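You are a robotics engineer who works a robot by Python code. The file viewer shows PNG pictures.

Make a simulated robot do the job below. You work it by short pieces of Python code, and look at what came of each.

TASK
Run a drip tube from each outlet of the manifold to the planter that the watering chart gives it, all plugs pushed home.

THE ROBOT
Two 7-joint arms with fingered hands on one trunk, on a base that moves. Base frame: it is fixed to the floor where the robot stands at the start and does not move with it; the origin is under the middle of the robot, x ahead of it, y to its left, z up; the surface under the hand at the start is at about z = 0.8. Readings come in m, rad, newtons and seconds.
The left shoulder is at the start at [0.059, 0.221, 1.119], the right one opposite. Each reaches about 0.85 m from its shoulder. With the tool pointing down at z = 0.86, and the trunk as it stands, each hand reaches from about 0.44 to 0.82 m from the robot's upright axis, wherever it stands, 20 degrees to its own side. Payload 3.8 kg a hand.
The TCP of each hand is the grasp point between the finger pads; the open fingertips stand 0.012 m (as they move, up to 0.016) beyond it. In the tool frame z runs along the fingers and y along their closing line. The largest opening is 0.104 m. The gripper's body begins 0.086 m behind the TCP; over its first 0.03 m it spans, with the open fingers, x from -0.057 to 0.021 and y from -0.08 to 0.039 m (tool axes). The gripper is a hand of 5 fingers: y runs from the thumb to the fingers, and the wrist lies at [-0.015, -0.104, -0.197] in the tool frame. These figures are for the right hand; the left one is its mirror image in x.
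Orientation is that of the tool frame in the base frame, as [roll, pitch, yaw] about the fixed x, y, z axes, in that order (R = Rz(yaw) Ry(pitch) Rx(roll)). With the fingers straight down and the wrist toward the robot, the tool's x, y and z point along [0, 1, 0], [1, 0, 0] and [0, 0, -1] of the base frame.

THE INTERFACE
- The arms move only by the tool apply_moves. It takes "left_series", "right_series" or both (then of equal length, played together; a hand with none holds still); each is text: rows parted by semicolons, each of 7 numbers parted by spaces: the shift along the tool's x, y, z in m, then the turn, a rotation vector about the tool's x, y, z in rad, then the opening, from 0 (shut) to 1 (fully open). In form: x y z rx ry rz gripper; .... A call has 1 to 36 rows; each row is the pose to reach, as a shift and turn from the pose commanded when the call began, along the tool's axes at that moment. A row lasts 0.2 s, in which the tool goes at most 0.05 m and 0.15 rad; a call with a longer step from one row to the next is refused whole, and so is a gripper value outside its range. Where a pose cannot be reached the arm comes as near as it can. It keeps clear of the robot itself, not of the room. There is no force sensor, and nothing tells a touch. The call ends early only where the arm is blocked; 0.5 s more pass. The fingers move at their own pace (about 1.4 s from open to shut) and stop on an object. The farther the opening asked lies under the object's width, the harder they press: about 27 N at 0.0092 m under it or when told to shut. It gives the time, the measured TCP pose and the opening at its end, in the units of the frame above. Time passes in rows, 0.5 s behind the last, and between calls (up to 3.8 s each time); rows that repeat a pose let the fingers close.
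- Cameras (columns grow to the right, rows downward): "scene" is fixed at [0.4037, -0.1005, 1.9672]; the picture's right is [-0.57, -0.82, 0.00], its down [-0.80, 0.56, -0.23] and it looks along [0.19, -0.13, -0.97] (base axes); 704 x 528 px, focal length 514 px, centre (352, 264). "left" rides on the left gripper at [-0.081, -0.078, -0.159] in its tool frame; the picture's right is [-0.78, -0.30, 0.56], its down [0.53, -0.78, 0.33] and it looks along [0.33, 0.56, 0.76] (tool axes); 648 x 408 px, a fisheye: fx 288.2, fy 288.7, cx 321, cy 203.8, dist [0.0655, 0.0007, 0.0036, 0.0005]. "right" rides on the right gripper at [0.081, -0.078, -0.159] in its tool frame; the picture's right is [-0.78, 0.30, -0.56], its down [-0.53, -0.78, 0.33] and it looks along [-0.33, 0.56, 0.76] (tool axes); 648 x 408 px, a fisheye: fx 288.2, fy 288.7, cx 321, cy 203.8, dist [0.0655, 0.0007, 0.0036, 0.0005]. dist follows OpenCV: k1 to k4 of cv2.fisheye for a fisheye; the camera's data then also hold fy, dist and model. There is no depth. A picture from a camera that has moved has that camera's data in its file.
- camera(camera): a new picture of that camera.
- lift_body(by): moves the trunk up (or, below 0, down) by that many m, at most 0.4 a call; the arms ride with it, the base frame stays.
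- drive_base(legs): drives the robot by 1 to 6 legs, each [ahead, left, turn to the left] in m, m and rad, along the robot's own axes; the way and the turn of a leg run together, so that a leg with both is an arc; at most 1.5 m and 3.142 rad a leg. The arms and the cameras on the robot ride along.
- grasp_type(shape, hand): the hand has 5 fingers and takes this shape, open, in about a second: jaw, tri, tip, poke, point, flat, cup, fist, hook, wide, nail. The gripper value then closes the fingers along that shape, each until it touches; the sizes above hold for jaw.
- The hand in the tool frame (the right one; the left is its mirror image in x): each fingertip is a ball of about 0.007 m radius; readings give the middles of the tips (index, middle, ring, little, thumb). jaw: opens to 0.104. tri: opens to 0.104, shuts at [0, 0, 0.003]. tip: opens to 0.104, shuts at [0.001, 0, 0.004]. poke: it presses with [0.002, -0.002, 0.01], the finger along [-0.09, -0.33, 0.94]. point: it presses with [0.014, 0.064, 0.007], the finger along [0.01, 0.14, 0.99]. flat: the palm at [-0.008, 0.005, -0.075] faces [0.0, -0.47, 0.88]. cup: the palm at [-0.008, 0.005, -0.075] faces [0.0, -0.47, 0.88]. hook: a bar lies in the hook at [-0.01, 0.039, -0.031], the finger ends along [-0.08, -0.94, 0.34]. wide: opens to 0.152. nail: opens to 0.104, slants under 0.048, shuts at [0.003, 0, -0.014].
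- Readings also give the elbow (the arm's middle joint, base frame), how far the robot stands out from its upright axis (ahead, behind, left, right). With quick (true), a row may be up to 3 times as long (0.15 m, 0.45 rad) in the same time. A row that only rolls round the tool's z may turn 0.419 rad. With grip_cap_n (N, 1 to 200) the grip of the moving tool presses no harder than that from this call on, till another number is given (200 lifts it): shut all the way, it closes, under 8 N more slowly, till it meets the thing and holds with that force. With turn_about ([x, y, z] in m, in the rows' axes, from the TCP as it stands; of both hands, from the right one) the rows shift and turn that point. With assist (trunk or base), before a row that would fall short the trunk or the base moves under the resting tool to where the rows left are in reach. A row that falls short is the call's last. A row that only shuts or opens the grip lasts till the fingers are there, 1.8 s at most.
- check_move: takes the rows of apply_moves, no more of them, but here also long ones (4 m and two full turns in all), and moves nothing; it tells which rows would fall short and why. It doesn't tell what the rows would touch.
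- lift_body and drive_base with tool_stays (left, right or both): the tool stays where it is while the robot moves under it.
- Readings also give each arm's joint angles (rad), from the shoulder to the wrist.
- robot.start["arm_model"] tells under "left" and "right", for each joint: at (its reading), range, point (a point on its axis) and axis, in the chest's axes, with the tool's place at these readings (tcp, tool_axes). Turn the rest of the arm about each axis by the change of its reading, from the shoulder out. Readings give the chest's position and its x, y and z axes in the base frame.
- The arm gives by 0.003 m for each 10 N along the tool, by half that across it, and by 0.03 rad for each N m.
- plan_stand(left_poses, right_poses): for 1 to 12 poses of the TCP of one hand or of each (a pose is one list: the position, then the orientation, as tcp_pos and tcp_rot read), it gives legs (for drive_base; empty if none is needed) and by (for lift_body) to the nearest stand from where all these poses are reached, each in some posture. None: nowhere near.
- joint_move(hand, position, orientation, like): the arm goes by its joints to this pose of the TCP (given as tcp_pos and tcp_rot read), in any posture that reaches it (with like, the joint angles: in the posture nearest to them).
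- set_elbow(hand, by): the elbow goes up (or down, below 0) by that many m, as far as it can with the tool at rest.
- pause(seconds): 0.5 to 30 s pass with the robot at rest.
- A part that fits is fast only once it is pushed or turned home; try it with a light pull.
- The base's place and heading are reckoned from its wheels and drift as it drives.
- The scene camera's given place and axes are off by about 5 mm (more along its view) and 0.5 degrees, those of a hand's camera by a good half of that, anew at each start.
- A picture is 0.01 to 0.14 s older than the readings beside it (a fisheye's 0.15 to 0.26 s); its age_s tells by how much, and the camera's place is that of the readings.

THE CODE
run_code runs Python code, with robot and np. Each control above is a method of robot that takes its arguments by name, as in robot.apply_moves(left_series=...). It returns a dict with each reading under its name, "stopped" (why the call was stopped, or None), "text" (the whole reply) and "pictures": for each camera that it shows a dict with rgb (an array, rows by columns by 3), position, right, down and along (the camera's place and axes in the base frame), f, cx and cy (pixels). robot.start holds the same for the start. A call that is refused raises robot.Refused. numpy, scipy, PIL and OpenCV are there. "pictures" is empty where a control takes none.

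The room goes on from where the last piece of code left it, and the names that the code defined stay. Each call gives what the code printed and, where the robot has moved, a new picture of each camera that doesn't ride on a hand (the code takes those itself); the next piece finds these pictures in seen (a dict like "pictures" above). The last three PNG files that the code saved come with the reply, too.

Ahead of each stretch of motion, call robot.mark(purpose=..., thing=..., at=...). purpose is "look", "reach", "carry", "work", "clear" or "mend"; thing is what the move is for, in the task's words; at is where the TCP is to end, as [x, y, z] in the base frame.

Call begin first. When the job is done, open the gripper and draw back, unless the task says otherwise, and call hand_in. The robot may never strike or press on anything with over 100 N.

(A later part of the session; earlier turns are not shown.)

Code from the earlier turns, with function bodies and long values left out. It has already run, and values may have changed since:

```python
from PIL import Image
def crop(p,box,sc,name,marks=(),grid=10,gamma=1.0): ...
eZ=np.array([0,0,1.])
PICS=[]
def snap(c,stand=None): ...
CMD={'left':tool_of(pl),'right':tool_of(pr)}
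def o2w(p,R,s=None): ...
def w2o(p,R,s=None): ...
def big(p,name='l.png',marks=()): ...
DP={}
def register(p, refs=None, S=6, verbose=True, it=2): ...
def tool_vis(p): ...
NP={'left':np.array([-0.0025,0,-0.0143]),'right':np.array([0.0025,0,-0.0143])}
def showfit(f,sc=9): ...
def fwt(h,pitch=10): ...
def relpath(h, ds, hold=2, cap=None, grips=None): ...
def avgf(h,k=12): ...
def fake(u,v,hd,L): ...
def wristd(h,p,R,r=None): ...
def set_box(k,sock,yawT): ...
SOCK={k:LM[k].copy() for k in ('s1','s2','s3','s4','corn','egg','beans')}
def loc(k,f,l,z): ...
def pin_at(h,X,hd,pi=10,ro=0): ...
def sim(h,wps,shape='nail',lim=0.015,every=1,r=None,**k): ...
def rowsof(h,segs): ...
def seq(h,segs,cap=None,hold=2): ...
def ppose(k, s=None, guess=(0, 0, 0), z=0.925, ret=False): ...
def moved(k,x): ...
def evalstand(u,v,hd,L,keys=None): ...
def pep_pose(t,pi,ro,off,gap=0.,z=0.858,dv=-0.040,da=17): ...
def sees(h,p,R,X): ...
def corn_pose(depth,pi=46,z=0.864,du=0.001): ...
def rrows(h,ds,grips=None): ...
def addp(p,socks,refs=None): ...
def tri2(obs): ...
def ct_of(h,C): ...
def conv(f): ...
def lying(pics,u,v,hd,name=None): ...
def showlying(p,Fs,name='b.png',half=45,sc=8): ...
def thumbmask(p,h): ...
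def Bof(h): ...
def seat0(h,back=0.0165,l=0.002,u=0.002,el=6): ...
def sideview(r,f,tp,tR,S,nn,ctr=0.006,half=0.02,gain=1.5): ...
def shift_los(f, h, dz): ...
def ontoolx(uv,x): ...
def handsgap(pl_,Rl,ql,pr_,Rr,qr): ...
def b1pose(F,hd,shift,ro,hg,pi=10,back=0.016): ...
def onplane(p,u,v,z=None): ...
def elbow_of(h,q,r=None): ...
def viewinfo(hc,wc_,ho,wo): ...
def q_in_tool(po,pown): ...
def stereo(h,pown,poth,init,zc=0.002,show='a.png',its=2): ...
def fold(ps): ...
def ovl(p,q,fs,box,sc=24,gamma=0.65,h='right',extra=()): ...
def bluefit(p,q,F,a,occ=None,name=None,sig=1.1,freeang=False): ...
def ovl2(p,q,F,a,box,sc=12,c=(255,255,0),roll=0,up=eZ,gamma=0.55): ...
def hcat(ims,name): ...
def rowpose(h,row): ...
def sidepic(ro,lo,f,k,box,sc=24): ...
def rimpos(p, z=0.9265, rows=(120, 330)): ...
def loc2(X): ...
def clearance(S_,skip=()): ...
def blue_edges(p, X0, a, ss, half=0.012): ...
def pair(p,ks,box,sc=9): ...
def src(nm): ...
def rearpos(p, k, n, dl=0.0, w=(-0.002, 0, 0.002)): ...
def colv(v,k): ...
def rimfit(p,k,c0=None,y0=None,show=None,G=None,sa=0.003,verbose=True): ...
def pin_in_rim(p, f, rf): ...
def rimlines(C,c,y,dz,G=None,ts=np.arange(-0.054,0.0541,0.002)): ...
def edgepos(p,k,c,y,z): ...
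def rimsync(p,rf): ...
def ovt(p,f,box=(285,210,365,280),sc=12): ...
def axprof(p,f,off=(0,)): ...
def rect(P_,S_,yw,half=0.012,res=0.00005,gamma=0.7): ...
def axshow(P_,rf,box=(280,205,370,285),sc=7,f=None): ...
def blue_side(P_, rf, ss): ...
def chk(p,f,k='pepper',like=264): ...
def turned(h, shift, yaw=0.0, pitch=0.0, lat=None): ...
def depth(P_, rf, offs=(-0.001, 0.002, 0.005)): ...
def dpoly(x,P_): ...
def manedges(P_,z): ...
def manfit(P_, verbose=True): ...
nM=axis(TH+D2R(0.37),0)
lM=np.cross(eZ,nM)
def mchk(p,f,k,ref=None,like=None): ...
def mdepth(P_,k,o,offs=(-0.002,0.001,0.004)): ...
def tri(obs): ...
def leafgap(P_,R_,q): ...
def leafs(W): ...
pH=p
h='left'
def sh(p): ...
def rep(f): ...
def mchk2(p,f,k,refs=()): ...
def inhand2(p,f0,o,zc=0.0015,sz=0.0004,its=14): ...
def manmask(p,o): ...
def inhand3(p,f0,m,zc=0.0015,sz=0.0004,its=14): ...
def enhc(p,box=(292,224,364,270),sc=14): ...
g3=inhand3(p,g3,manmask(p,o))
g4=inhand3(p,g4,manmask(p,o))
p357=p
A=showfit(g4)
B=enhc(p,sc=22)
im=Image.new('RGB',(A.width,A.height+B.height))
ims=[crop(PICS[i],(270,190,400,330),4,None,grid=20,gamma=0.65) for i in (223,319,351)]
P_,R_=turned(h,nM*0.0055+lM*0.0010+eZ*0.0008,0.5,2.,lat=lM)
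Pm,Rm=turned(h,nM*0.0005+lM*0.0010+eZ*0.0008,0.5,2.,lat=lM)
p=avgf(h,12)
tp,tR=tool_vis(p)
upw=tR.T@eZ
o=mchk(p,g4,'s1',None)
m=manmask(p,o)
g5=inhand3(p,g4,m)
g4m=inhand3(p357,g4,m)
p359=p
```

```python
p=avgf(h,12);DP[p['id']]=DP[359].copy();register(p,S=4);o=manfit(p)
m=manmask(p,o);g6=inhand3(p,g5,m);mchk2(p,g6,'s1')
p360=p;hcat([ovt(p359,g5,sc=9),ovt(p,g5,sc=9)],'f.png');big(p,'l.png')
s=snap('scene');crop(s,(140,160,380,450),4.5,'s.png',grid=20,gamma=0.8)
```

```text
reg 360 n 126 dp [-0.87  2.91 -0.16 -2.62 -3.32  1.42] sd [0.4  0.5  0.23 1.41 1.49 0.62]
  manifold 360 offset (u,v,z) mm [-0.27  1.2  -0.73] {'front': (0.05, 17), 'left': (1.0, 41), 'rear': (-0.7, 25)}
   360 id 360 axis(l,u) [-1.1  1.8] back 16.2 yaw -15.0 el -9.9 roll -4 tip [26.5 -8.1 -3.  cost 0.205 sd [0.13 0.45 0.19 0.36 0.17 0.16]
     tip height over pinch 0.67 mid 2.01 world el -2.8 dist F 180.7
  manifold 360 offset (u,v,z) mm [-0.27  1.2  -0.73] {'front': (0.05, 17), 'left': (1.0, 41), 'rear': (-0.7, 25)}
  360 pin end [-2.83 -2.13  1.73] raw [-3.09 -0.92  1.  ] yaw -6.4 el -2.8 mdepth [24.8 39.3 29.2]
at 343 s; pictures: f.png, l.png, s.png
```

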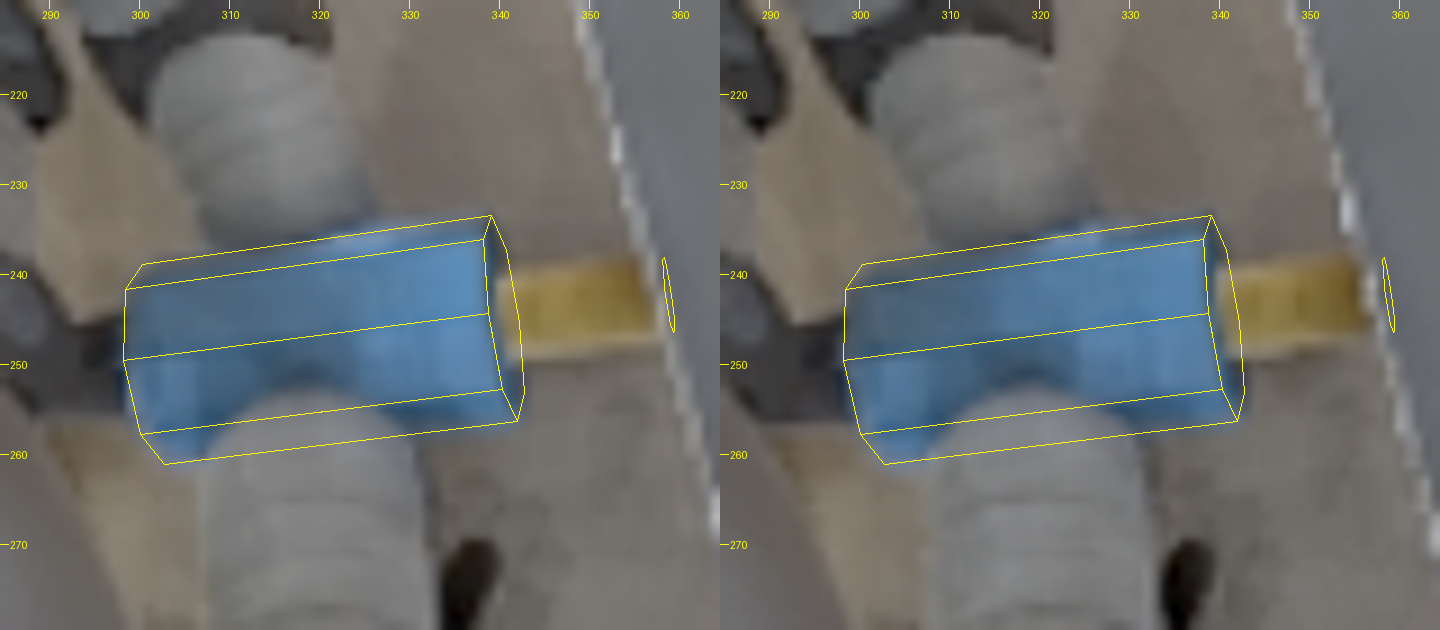

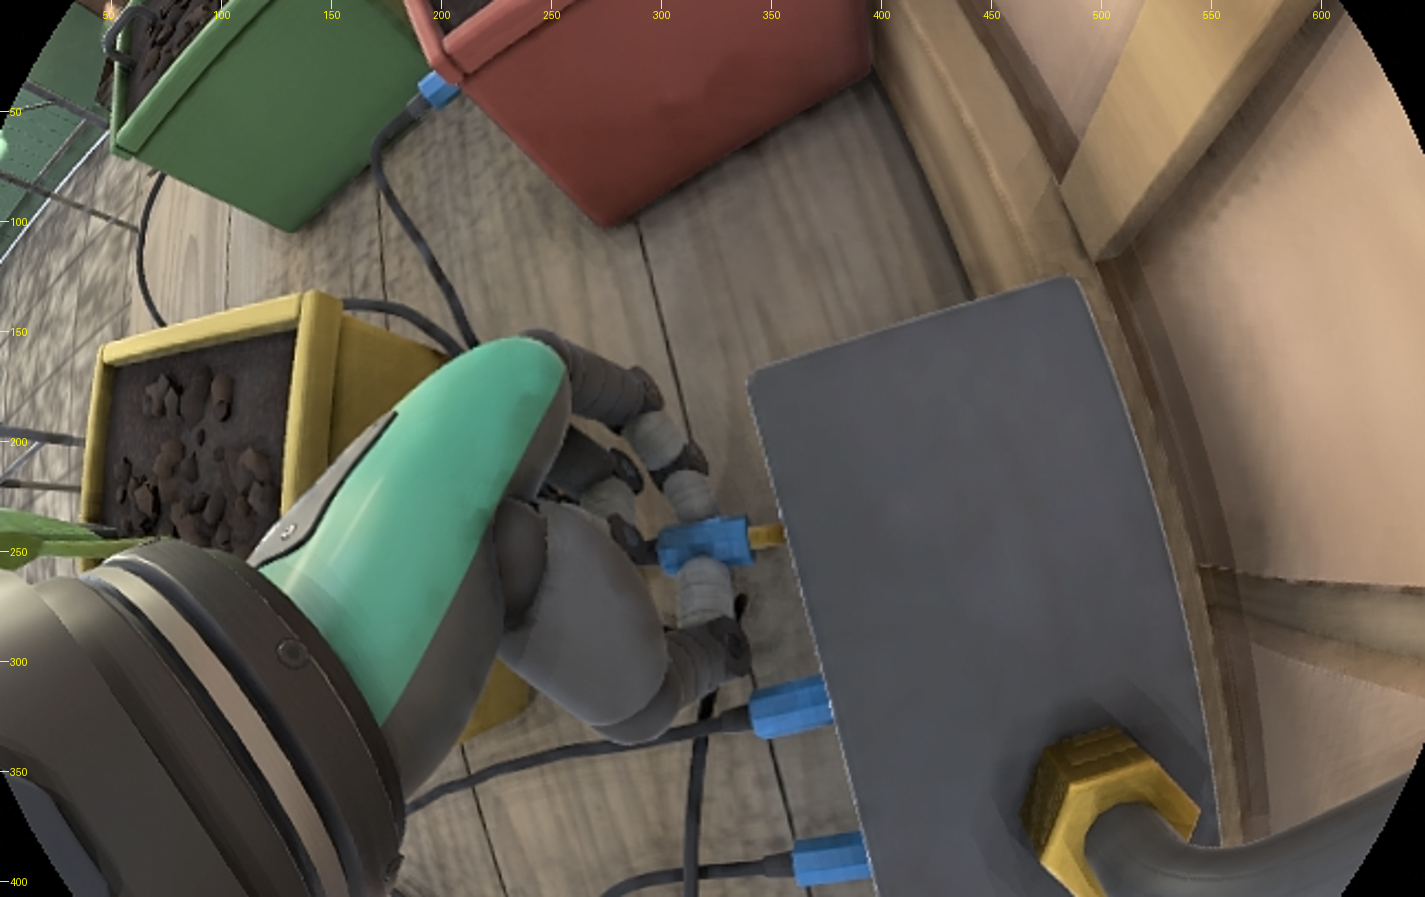

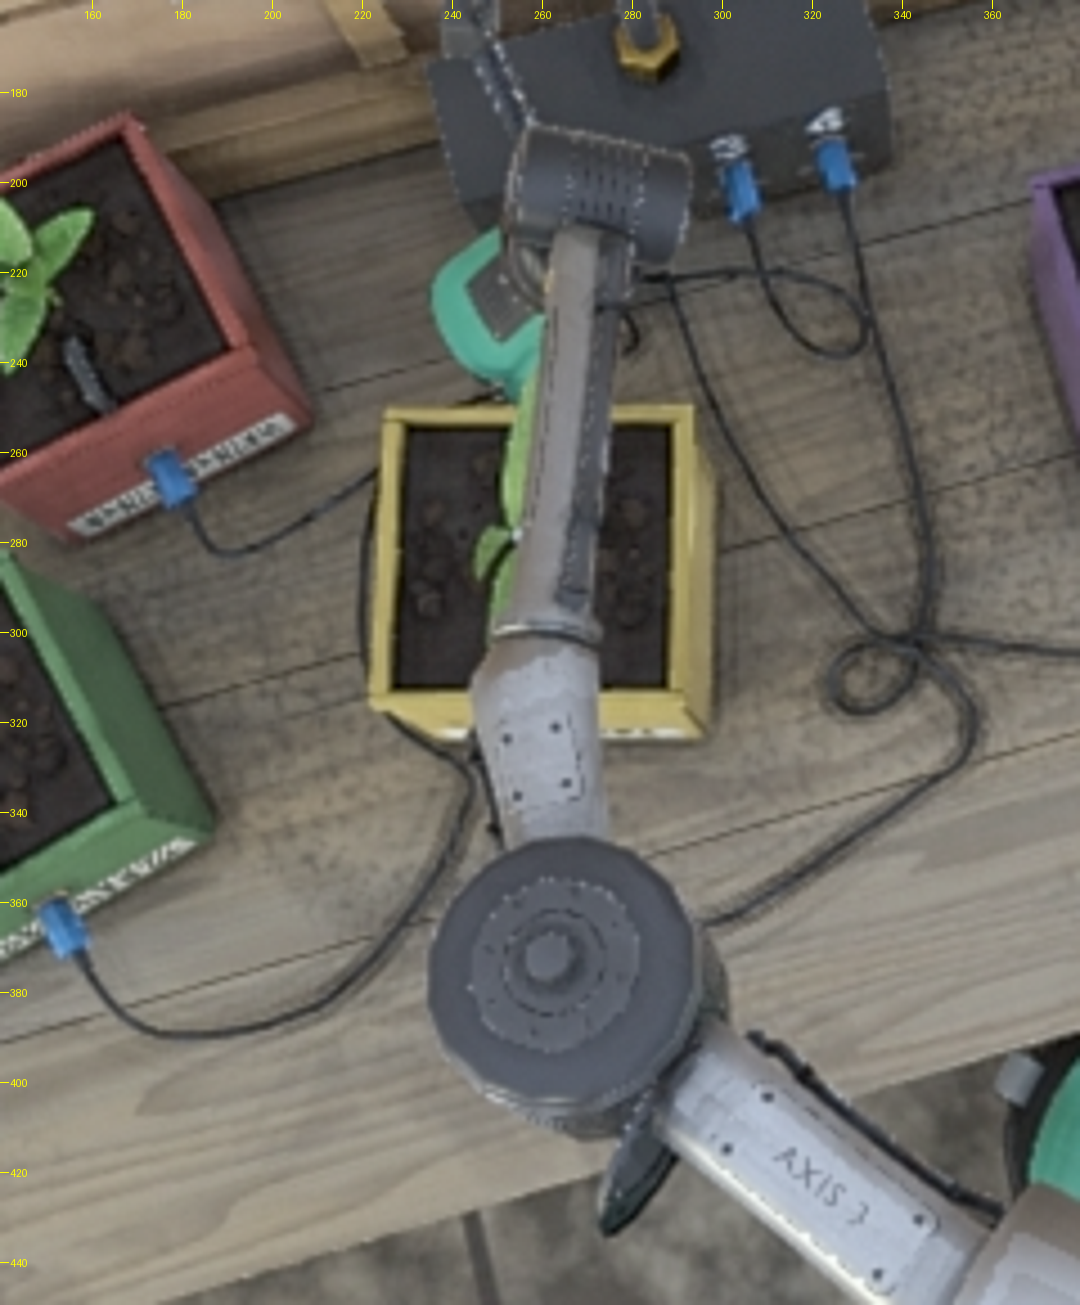

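```python
P_,R_=turned(h,nM*0.0006+lM*0.0009,3.,0.,lat=lM)
robot.mark(purpose='carry',thing='plug of the beans tube to outlet 1',at=[float(x) for x in w2o(P_,R_)[0]])
seq(h,[([(P_,R_)],dict(n=2))],hold=2)
def hover(prev,f0):
    global upw
    p=avgf(h,10);DP[p['id']]=DP[prev].copy();register(p,S=4);o=manfit(p,False);tp,tR=tool_vis(p);upw=tR.T@eZ
    o=mchk(p,f0,'s1',None);m=manmask(p,o);f=inhand3(p,f0,m);mchk2(p,f,'s1',('s2','s3'))
    print('held',blue_edges(p,SOCK['s1']+o,nM,[-0.0165,-0.018,-0.02,-0.022]).T)
    hcat([ovt(PICS[prev],f0,sc=9),ovt(p,f0,sc=9)],'f.png');return p,f,o
p,g7,o=hover(360,g6)
```

```text
pic 362 rows 4 t 343.5 stopped None gap 0.006 tips [-0.004, 0.0096, -0.0128] [-0.0015, -0.013, -0.0162] []
  q [1.361, 1.023, -1.412, 1.089, 1.145, -1.405, 2.295] elbowT [0.4714 0.1574 1.1184]
reg 363 n 138 dp [-0.02  3.02 -0.86 -2.68 -3.38  1.58] sd [0.43 0.5  0.23 1.41 1.6  0.64]
reg 363 n 138 dp [-0.01  3.01 -0.86 -2.69 -3.39  1.58] sd [0.43 0.5  0.23 1.41 1.6  0.64]
  manifold 363 offset (u,v,z) mm [-0.39  1.24 -0.36] {'front': (0.27, 18), 'left': (1.15, 41), 'rear': (-0.6, 26)}
  pin end (fwd,left,up) [-2.27 -0.1   2.53] yaw -3.3 el -2.4 | hand off cmd [ 0.17 -3.    2.19]
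   363 id 363 axis(l,u) [-0.9  1.5] back 16.0 yaw -14.2 el -10.7 roll -5 tip [26.3 -7.5 -3. cost 0.169 sd [0.12 0.44 0.17 0.35 0.15 0.13]
     tip height over pinch 0.05 mid 1.69 world el -3.4 dist F 181.4
  manifold 363 offset (u,v,z) mm [-0.39  1.24 -0.36] {'front': (0.27, 18), 'left': (1.15, 41), 'rear': (-0.6, 26)}
  363 pin end [-2.51  0.21  1.72] raw [-2.89  1.45  1.36] yaw -2.8 el -3.4 mdepth [39.4 39.4 39.3]
     ref s2 [-1.18 -1.38 -1.53] [25.9 25.6 25.3]
held [[ 0.77  0.8   0.85  1.02]
 [13.95 13.9  14.1  14.05]]
at 344 s; pictures: scene, f.png
```

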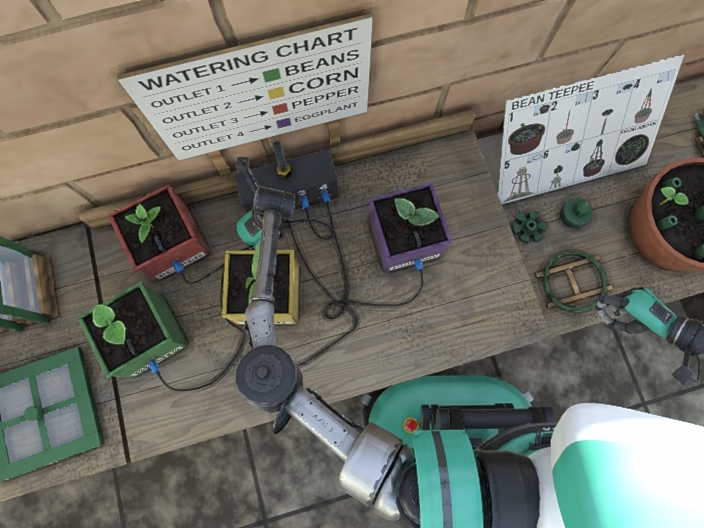

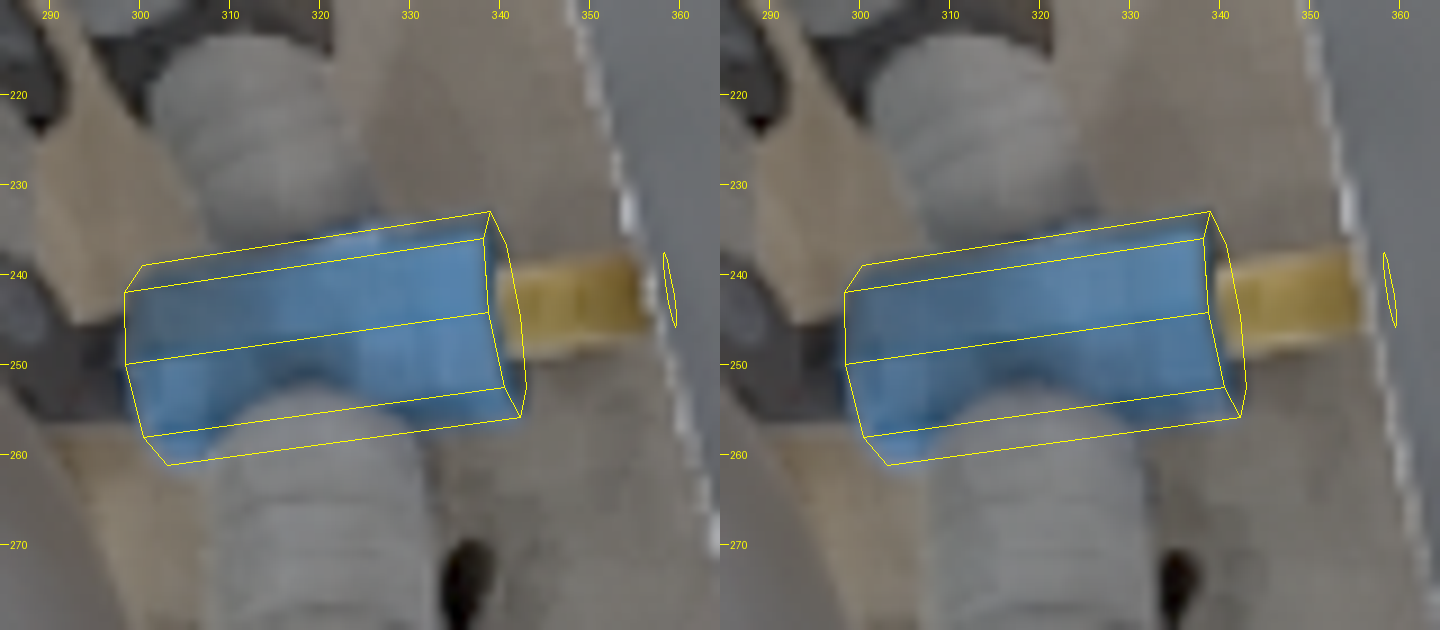

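```python
p363=p
robot.mark(purpose='work',thing='push the plug into outlet 1',at=[float(x) for x in w2o(o2w(*CMD[h])[0]+nM*0.0065,np.eye(3))[0]])
relpath(h,[nM*s-lM*0.0006-eZ*0.0004 for s in (0.0018,0.0035,0.005,0.0065)],hold=2)
p=avgf(h,10);o=mchk(p,g7,'s1',None,like=363);mchk2(p,g7,'s1',('s2',))
print('held',blue_edges(p,SOCK['s1']+o,nM,[-0.0165,-0.018,-0.02]).T)
hcat([ovt(p363,g7,sc=9),ovt(p,g7,sc=9)],'f.png')
```

```text
pic 364 rows 6 t 345.1 stopped None gap 0.0055 tips [-0.0026, 0.0087, -0.0126] [0.0002, -0.0113, -0.0155] []
  q [1.365, 0.993, -1.408, 1.037, 1.143, -1.4, 2.272] elbowT [0.4718 0.1506 1.1186]
reg 365 n 134 dp [-2.2   3.4  -1.18 -3.52 -4.5   0.83] sd [0.39 0.48 0.24 1.34 1.42 0.59]
  manifold 365 offset (u,v,z) mm [ 0.01  1.34 -0.92] {'front': (-0.33, 18), 'left': (1.1, 41), 'rear': (-0.5, 25)}
  pin end (fwd,left,up) [3.1  0.1  1.48] yaw -2.7 el -3.4 | hand off cmd [-0.7  -2.58  2.35]
  manifold 365 offset (u,v,z) mm [ 0.01  1.34 -0.92] {'front': (-0.33, 18), 'left': (1.1, 41), 'rear': (-0.5, 25)}
  365 pin end [3.1  0.1  1.48] raw [3.12 1.44 0.56] yaw -2.7 el -3.4 mdepth [35.7 35.7 35.9]
     ref s2 [-1.18 -1.43 -1.7 ] [26.  25.9 25.6]
held [[ 0.77  0.87  1.8 ]
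 [14.35 13.75 12.4 ]]
at 345 s; pictures: scene, f.png
```

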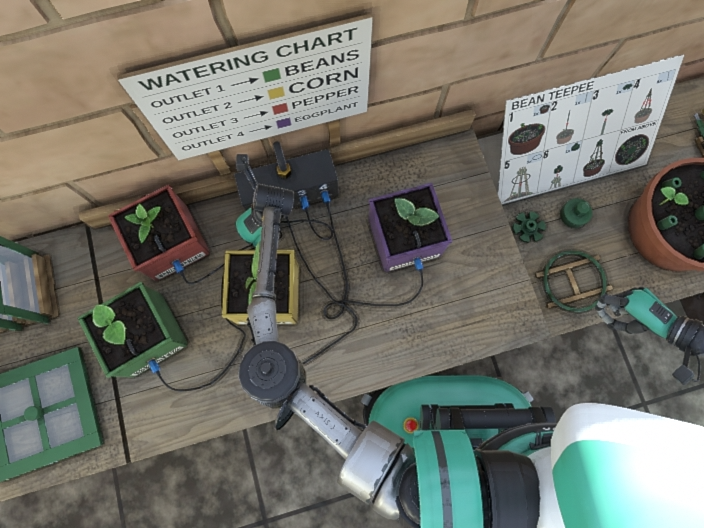

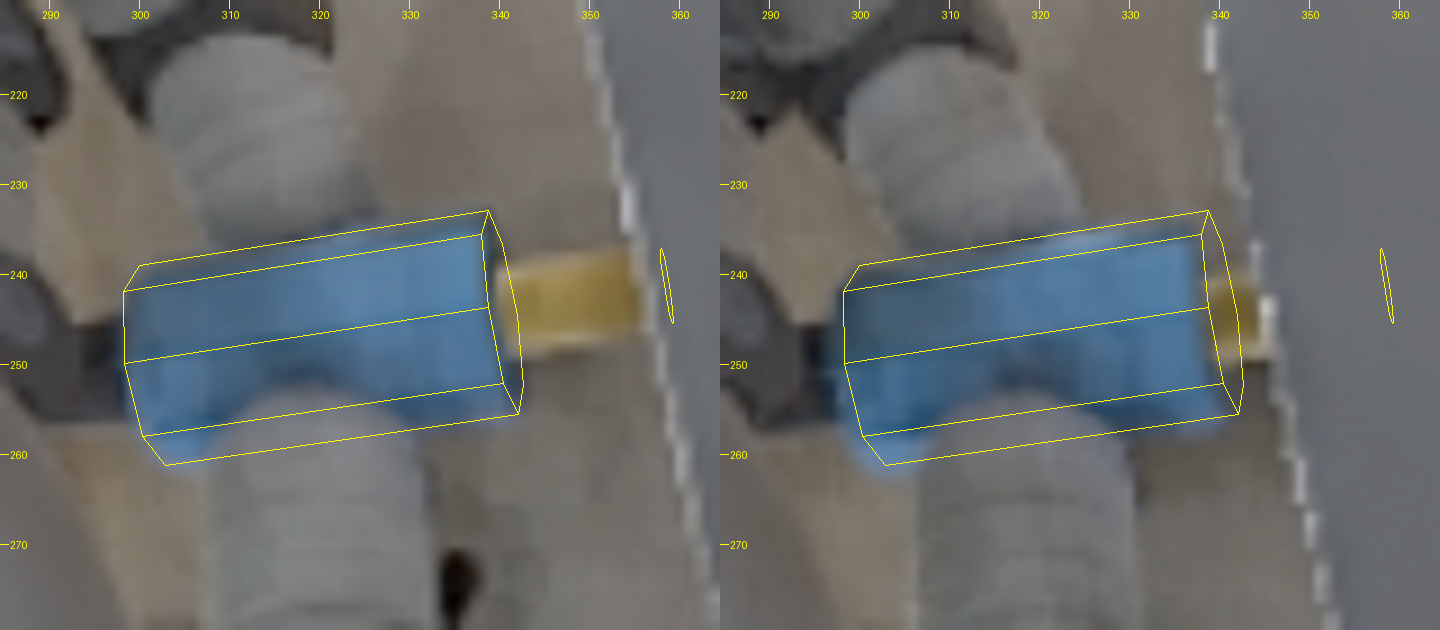

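```python
p365=p
relpath(h,[nM*s-lM*0.0005-eZ*0.0002 for s in (0.0015,0.003)],hold=2)
p=avgf(h,10);o=mchk(p,g7,'s1',None,like=365);mchk2(p,g7,'s1',('s2',))
print('held',blue_edges(p,SOCK['s1']+o,nM,[-0.014,-0.0165,-0.018]).T)
hcat([ovt(p365,g7,sc=9),ovt(p,g7,sc=9)],'f.png')
```

```text
pic 366 rows 4 t 345.9 stopped None gap 0.0055 tips [-0.003, 0.0101, -0.0128] [0.0002, -0.0113, -0.0155] []
  q [1.365, 0.986, -1.407, 1.026, 1.141, -1.398, 2.269] elbowT [0.4775 0.1499 1.1185]
reg 367 n 130 dp [-1.23  3.45 -0.6  -3.52 -3.65  0.23] sd [0.39 0.49 0.23 1.38 1.43 0.61]
  manifold 367 offset (u,v,z) mm [-0.09  1.1  -0.95] {'front': (-0.25, 18), 'left': (0.85, 41), 'rear': (-0.6, 25)}
  pin end (fwd,left,up) [5.25 0.53 1.37] yaw -2.7 el -3.3 | hand off cmd [-1.53 -1.64  2.4 ]
  manifold 367 offset (u,v,z) mm [-0.09  1.1  -0.95] {'front': (-0.25, 18), 'left': (0.85, 41), 'rear': (-0.6, 25)}
  367 pin end [5.25 0.53 1.37] raw [5.17 1.63 0.42] yaw -2.7 el -3.3 mdepth [34.  34.2 34.3]
     ref s2 [-1.48 -1.7  -2.2 ] [26.1 25.6 25.3]
held [[ 1.25  1.52  2.17]
 [14.5  13.95 13.05]]
at 346 s; pictures: scene, f.png
```

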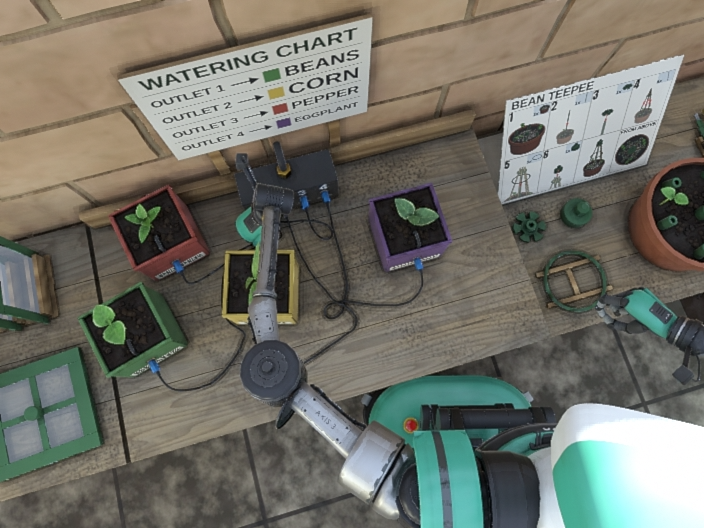

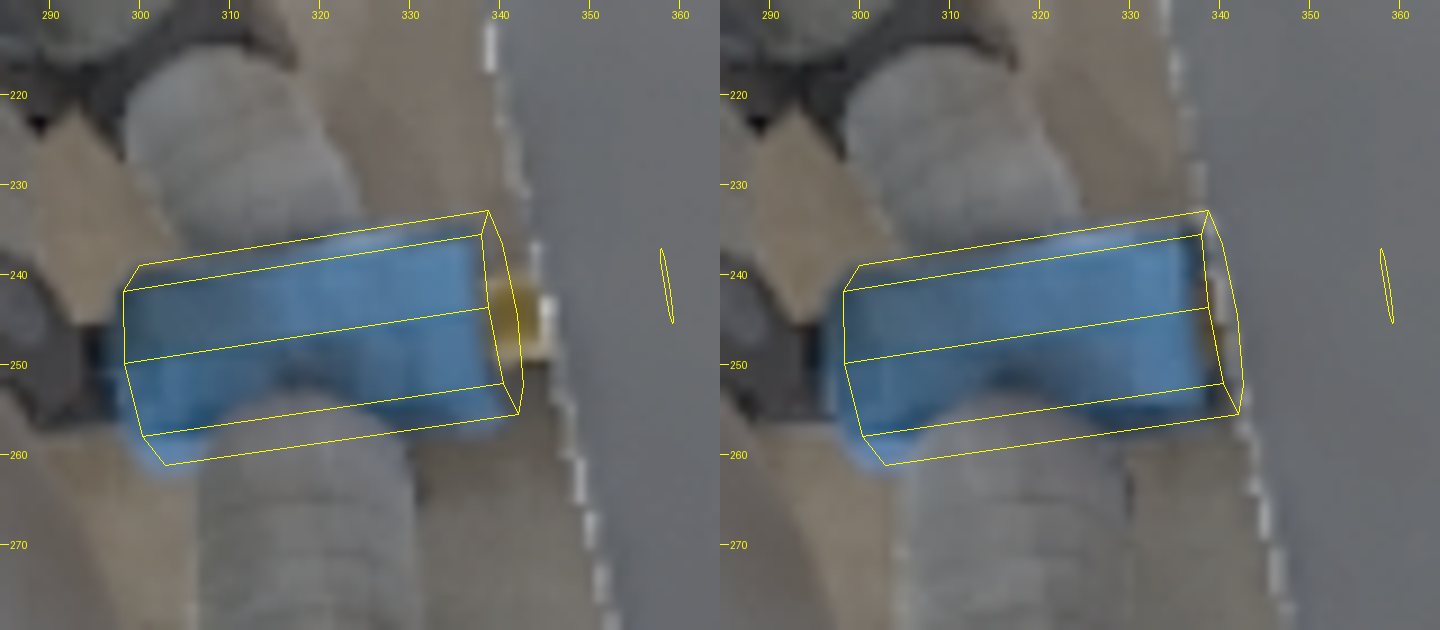

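```python
p367=p
P_,R_=turned(h,nM*0.004-lM*0.0021-eZ*0.0014,-5.,0.,lat=lM)
robot.mark(purpose='work',thing='push the plug into outlet 1',at=[float(x) for x in w2o(P_,R_)[0]])
seq(h,[([(P_,R_)],dict(n=4))],hold=2)
p=avgf(h,10);o=mchk(p,g7,'s1',None,like=367);mchk2(p,g7,'s1',('s2',))
tp,tR=tool_vis(p);print('pinch',np.round(np.stack([nM,lM,eZ])@(tp+tR@NP[h]-SOCK['s1']-o)*1000,1))
print('held',blue_edges(p,SOCK['s1']+o,nM,[-0.014,-0.0165,-0.018,-0.026,-0.028]).T)
hcat([ovt(p367,g7,sc=9),ovt(p,g7,sc=9)],'f.png');big(p,'l.png')
```

```text
pic 368 rows 6 t 347.2 stopped None gap 0.0058 tips [-0.003, 0.0101, -0.0128] [0.0002, -0.0113, -0.0155] []
  q [1.361, 0.986, -1.405, 1.014, 1.141, -1.372, 2.182] elbowT [0.4775 0.1499 1.1185]
reg 369 n 128 dp [-0.71  2.95  0.61 -6.74 -2.12 -0.73] sd [0.37 0.46 0.23 1.33 1.33 0.61]
  manifold 369 offset (u,v,z) mm [-0.49  0.33 -0.78] {'front': (0.2, 18), 'left': (0.1, 41), 'rear': (-0.9, 26)}
  pin end (fwd,left,up) [ 7.78 -1.44  0.12] yaw -7.2 el -3.5 | hand off cmd [-2.78  0.69  2.62]
  manifold 369 offset (u,v,z) mm [-0.49  0.33 -0.78] {'front': (0.2, 18), 'left': (0.1, 41), 'rear': (-0.9, 26)}
  369 pin end [ 7.78 -1.44  0.12] raw [ 7.3  -1.11 -0.66] yaw -7.2 el -3.5 mdepth [31.  31.5 32.1]
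     ref s2 [-1.23 -1.5  -1.63] [26.  25.8 25.7]
pinch [-19.5   2.3   0.1]
held [[ 1.57  2.65  3.22  3.95  3.52]
 [13.85 11.7  10.55 10.6  12.25]]
at 347 s; pictures: scene, f.png, l.png
```

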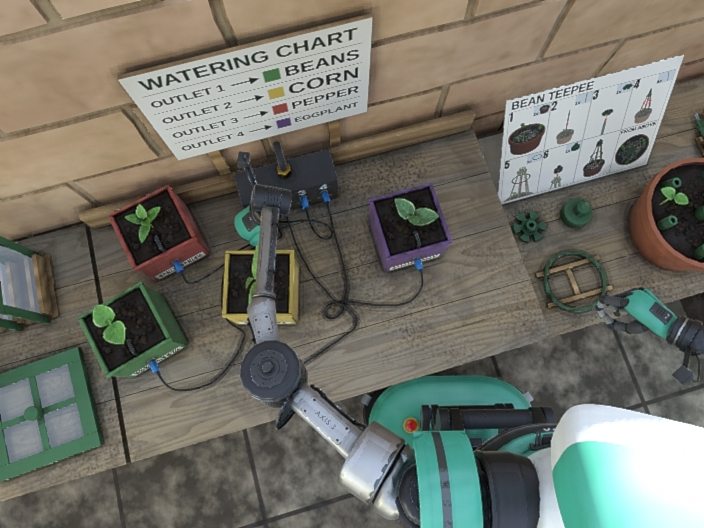

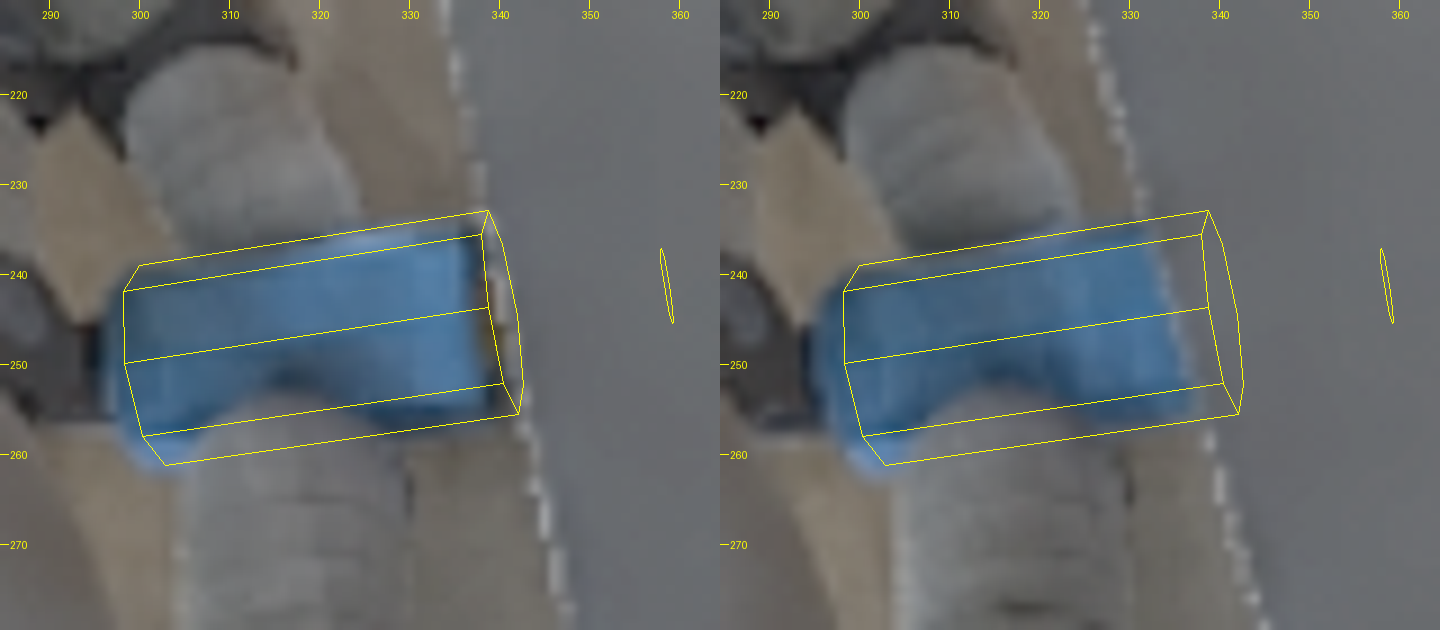

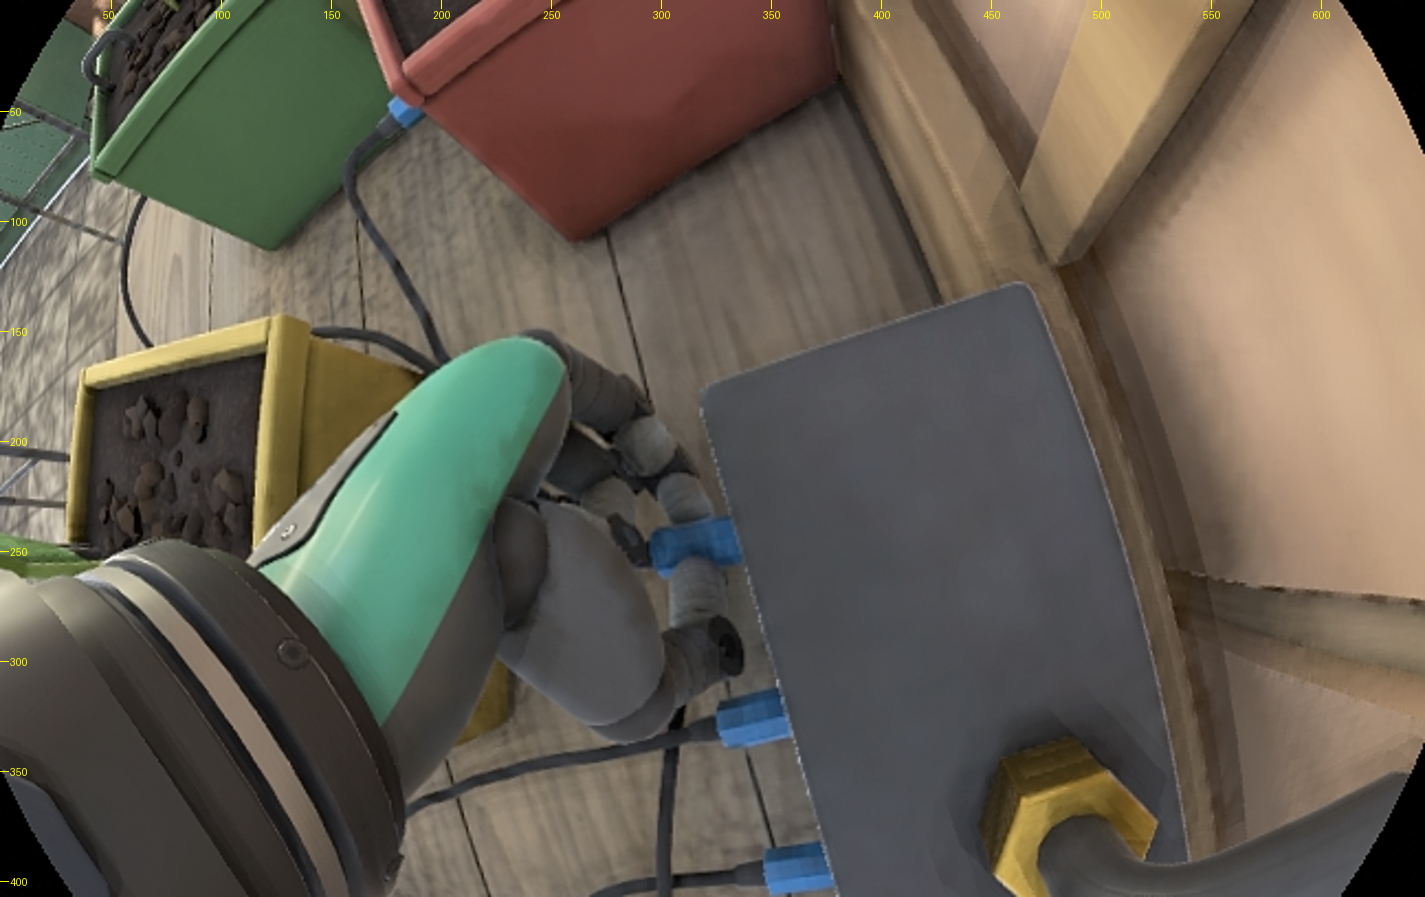

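```python
p369=p
robot.mark(purpose='work',thing='push the plug home in outlet 1',at=[float(x) for x in w2o(o2w(*CMD[h])[0]+nM*0.008,np.eye(3))[0]])
relpath(h,[nM*s-lM*l for s,l in ((0.001,0.0016),(0.003,0.0027),(0.0055,0.003),(0.008,0.003))],hold=2)
def pushed(prev):
    p=avgf(h,10);o=mchk(p,g7,'s1',None,like=prev);mchk2(p,g7,'s1',('s2',))
    tp,tR=tool_vis(p);print('pinch',np.round(np.stack([nM,lM,eZ])@(tp+tR@NP[h]-SOCK['s1']-o)*1000,1))
    try: print('held',blue_edges(p,SOCK['s1']+o,nM,[-0.014,-0.0165,-0.02,-0.023]).T)
    except Exception as e: print('no edges')
    hcat([ovt(PICS[prev],g7,sc=9),ovt(p,g7,sc=9)],'f.png');big(p,'l.png');return p,o
p,o=pushed(369)
```

```text
pic 370 rows 6 t 348.5 stopped None gap 0.006 tips [-0.003, 0.0101, -0.0128] [0.0007, -0.0103, -0.0157] []
  q [1.363, 0.96, -1.401, 0.976, 1.138, -1.37, 2.171] elbowT [0.4791 0.1444 1.1154]
reg 371 n 134 dp [-0.4   3.28 -0.49 -4.46 -2.42  2.02] sd [0.36 0.45 0.24 1.27 1.3  0.62]
  manifold 371 offset (u,v,z) mm [-0.15  0.98 -0.75] {'front': (-0.15, 18), 'left': (0.75, 41), 'rear': (-0.53, 26)}
  pin end (fwd,left,up) [10.86 -2.35 -0.63] yaw -7.1 el -3.6 | hand off cmd [-7.72  2.75  1.9 ]
  manifold 371 offset (u,v,z) mm [-0.15  0.98 -0.75] {'front': (-0.15, 18), 'left': (0.75, 41), 'rear': (-0.53, 26)}
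  371 pin end [10.86 -2.35 -0.63] raw [10.71 -1.38 -1.38] yaw -7.1 el -3.6 mdepth [29.4 29.4 29.3]
     ref s2 [-1.38 -1.5  -1.53] [26.1 26.1 25.6]
pinch [-16.5   1.3  -0.6]
held [[ 1.8   2.8   3.55  3.6 ]
 [11.6  10.1   9.2   9.7 ]]
at 349 s; pictures: scene, f.png, l.png
```

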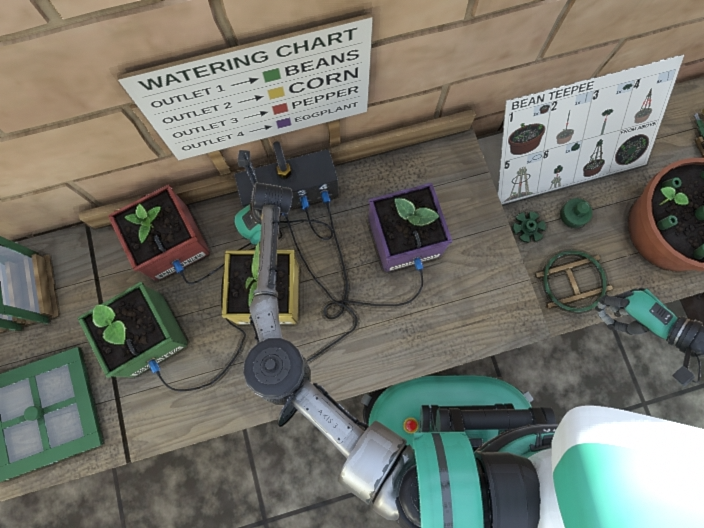

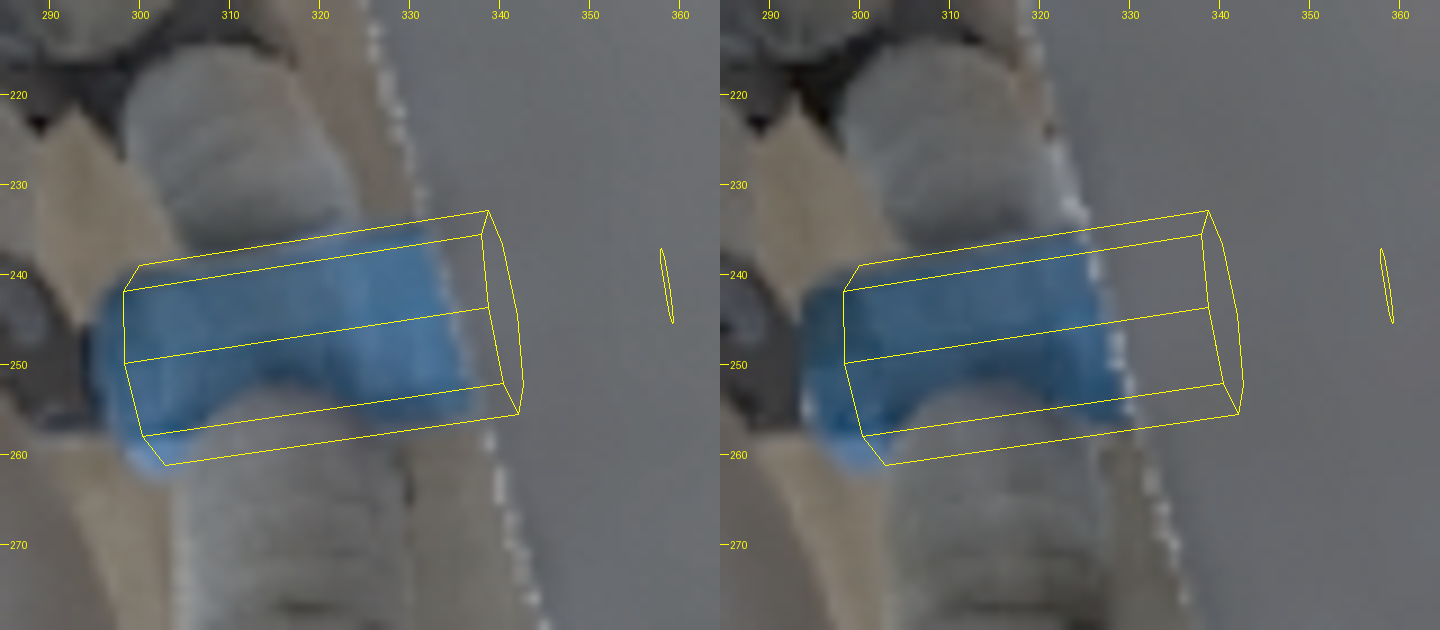

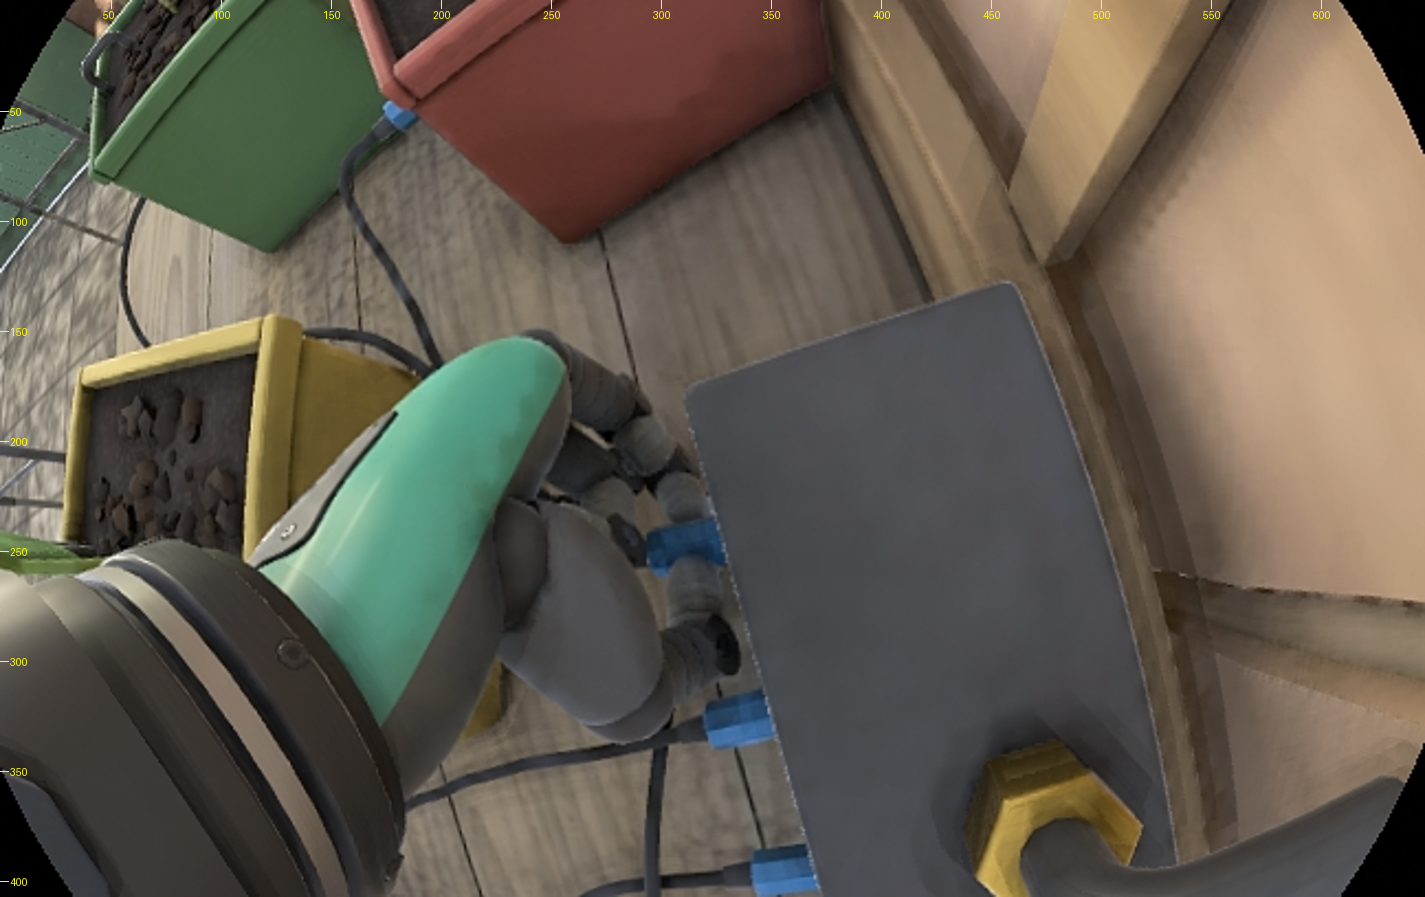

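```python
p371=p
import linecache
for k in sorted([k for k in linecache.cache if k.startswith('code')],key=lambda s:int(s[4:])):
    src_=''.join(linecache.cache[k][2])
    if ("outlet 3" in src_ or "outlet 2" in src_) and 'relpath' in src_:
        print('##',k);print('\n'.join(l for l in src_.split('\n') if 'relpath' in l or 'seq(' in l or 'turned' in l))
for i in (212,214,216,219,222,224,316,318,320,364,366,368,370):
    r=PICS[i]['read'];print(i,r.get('left_fingertips',[0]*5)[0],r.get('left_fingertips',[0]*5)[4],r.get('left_finger_gap'),r.get('left_tcp_pos'))
```

```text
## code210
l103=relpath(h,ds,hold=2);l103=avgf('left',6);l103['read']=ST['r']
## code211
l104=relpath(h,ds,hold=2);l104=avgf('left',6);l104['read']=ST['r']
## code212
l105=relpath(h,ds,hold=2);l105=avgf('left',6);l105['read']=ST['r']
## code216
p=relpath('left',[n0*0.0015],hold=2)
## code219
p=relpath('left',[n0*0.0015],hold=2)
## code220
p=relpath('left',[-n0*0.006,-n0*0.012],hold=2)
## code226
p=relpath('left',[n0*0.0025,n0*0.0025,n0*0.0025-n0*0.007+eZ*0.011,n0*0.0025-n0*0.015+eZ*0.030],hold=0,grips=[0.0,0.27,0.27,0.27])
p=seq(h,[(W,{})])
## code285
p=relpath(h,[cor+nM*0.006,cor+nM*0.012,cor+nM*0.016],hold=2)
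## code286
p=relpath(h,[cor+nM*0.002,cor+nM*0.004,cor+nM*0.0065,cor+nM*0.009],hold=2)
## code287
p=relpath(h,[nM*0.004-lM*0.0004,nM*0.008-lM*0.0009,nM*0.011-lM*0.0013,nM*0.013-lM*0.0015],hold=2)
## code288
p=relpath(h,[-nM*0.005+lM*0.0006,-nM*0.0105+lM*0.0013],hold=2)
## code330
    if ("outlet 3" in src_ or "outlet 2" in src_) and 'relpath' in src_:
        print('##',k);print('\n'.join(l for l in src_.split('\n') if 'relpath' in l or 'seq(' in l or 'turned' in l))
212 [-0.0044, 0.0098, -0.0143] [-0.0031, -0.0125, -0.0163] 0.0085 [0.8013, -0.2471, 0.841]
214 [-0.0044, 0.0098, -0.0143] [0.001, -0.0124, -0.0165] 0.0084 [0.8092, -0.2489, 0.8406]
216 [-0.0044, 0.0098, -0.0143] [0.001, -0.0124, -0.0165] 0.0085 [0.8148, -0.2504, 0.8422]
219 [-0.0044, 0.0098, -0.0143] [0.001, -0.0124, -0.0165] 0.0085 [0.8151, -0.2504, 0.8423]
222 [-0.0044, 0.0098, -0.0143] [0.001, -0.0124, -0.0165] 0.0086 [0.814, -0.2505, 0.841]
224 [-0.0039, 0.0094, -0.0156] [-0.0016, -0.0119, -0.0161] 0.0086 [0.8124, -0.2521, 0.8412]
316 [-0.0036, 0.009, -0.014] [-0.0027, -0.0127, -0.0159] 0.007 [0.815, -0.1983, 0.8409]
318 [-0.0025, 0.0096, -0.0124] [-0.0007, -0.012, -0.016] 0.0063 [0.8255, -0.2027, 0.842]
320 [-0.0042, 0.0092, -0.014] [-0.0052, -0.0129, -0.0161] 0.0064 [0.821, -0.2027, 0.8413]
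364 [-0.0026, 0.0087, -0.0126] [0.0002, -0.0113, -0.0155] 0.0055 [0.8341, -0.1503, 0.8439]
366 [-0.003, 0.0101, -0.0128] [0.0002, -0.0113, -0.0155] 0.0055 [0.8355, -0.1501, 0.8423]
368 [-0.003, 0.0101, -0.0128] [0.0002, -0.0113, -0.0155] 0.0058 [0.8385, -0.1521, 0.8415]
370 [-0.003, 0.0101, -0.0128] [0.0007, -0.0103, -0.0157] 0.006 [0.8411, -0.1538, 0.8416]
at 349 s; pictures: none, as the robot has not moved
```

```python
P_,R_=turned(h,nM*0.0005-lM*0.0005+eZ*0.0002,4.,1.5,lat=lM)
robot.mark(purpose='work',thing='push the plug home in outlet 1',at=[float(x) for x in w2o(P_,R_)[0]])
seq(h,[([(P_,R_)],dict(n=3))],hold=2)
p,o=pushed(371)
```

```text
pic 372 rows 5 t 349.6 stopped None gap 0.0059 tips [-0.003, 0.0101, -0.0128] [0.0007, -0.0103, -0.0157] []
  q [1.361, 0.953, -1.398, 0.974, 1.124, -1.372, 2.246] elbowT [0.4815 0.1403 1.1154]
reg 373 n 129 dp [-0.44  3.34 -0.33 -3.45 -3.    0.14] sd [0.38 0.48 0.24 1.36 1.42 0.65]
  manifold 373 offset (u,v,z) mm [-0.24  1.04 -0.84] {'front': (-0.1, 9), 'left': (0.8, 41), 'rear': (-0.65, 25)}
  pin end (fwd,left,up) [15.8  -1.93  0.15] yaw -3.5 el -2.1 | hand off cmd [-3.5   1.97  1.77]
  manifold 373 offset (u,v,z) mm [-0.24  1.04 -0.84] {'front': (-0.1, 9), 'left': (0.8, 41), 'rear': (-0.65, 25)}
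  373 pin end [15.8  -1.93  0.15] raw [15.56 -0.89 -0.69] yaw -3.5 el -2.1 mdepth [25.2 24.6 24.8]
     ref s2 [-1.53 -1.73 -1.68] [26.1 26.  25. ]
pinch [-11.7   0.   -0.5]
held [[ 2.5   2.6   1.67  0.5 ]
 [ 8.8   8.9  11.25 13.4 ]]
at 350 s; pictures: scene, f.png, l.png
```

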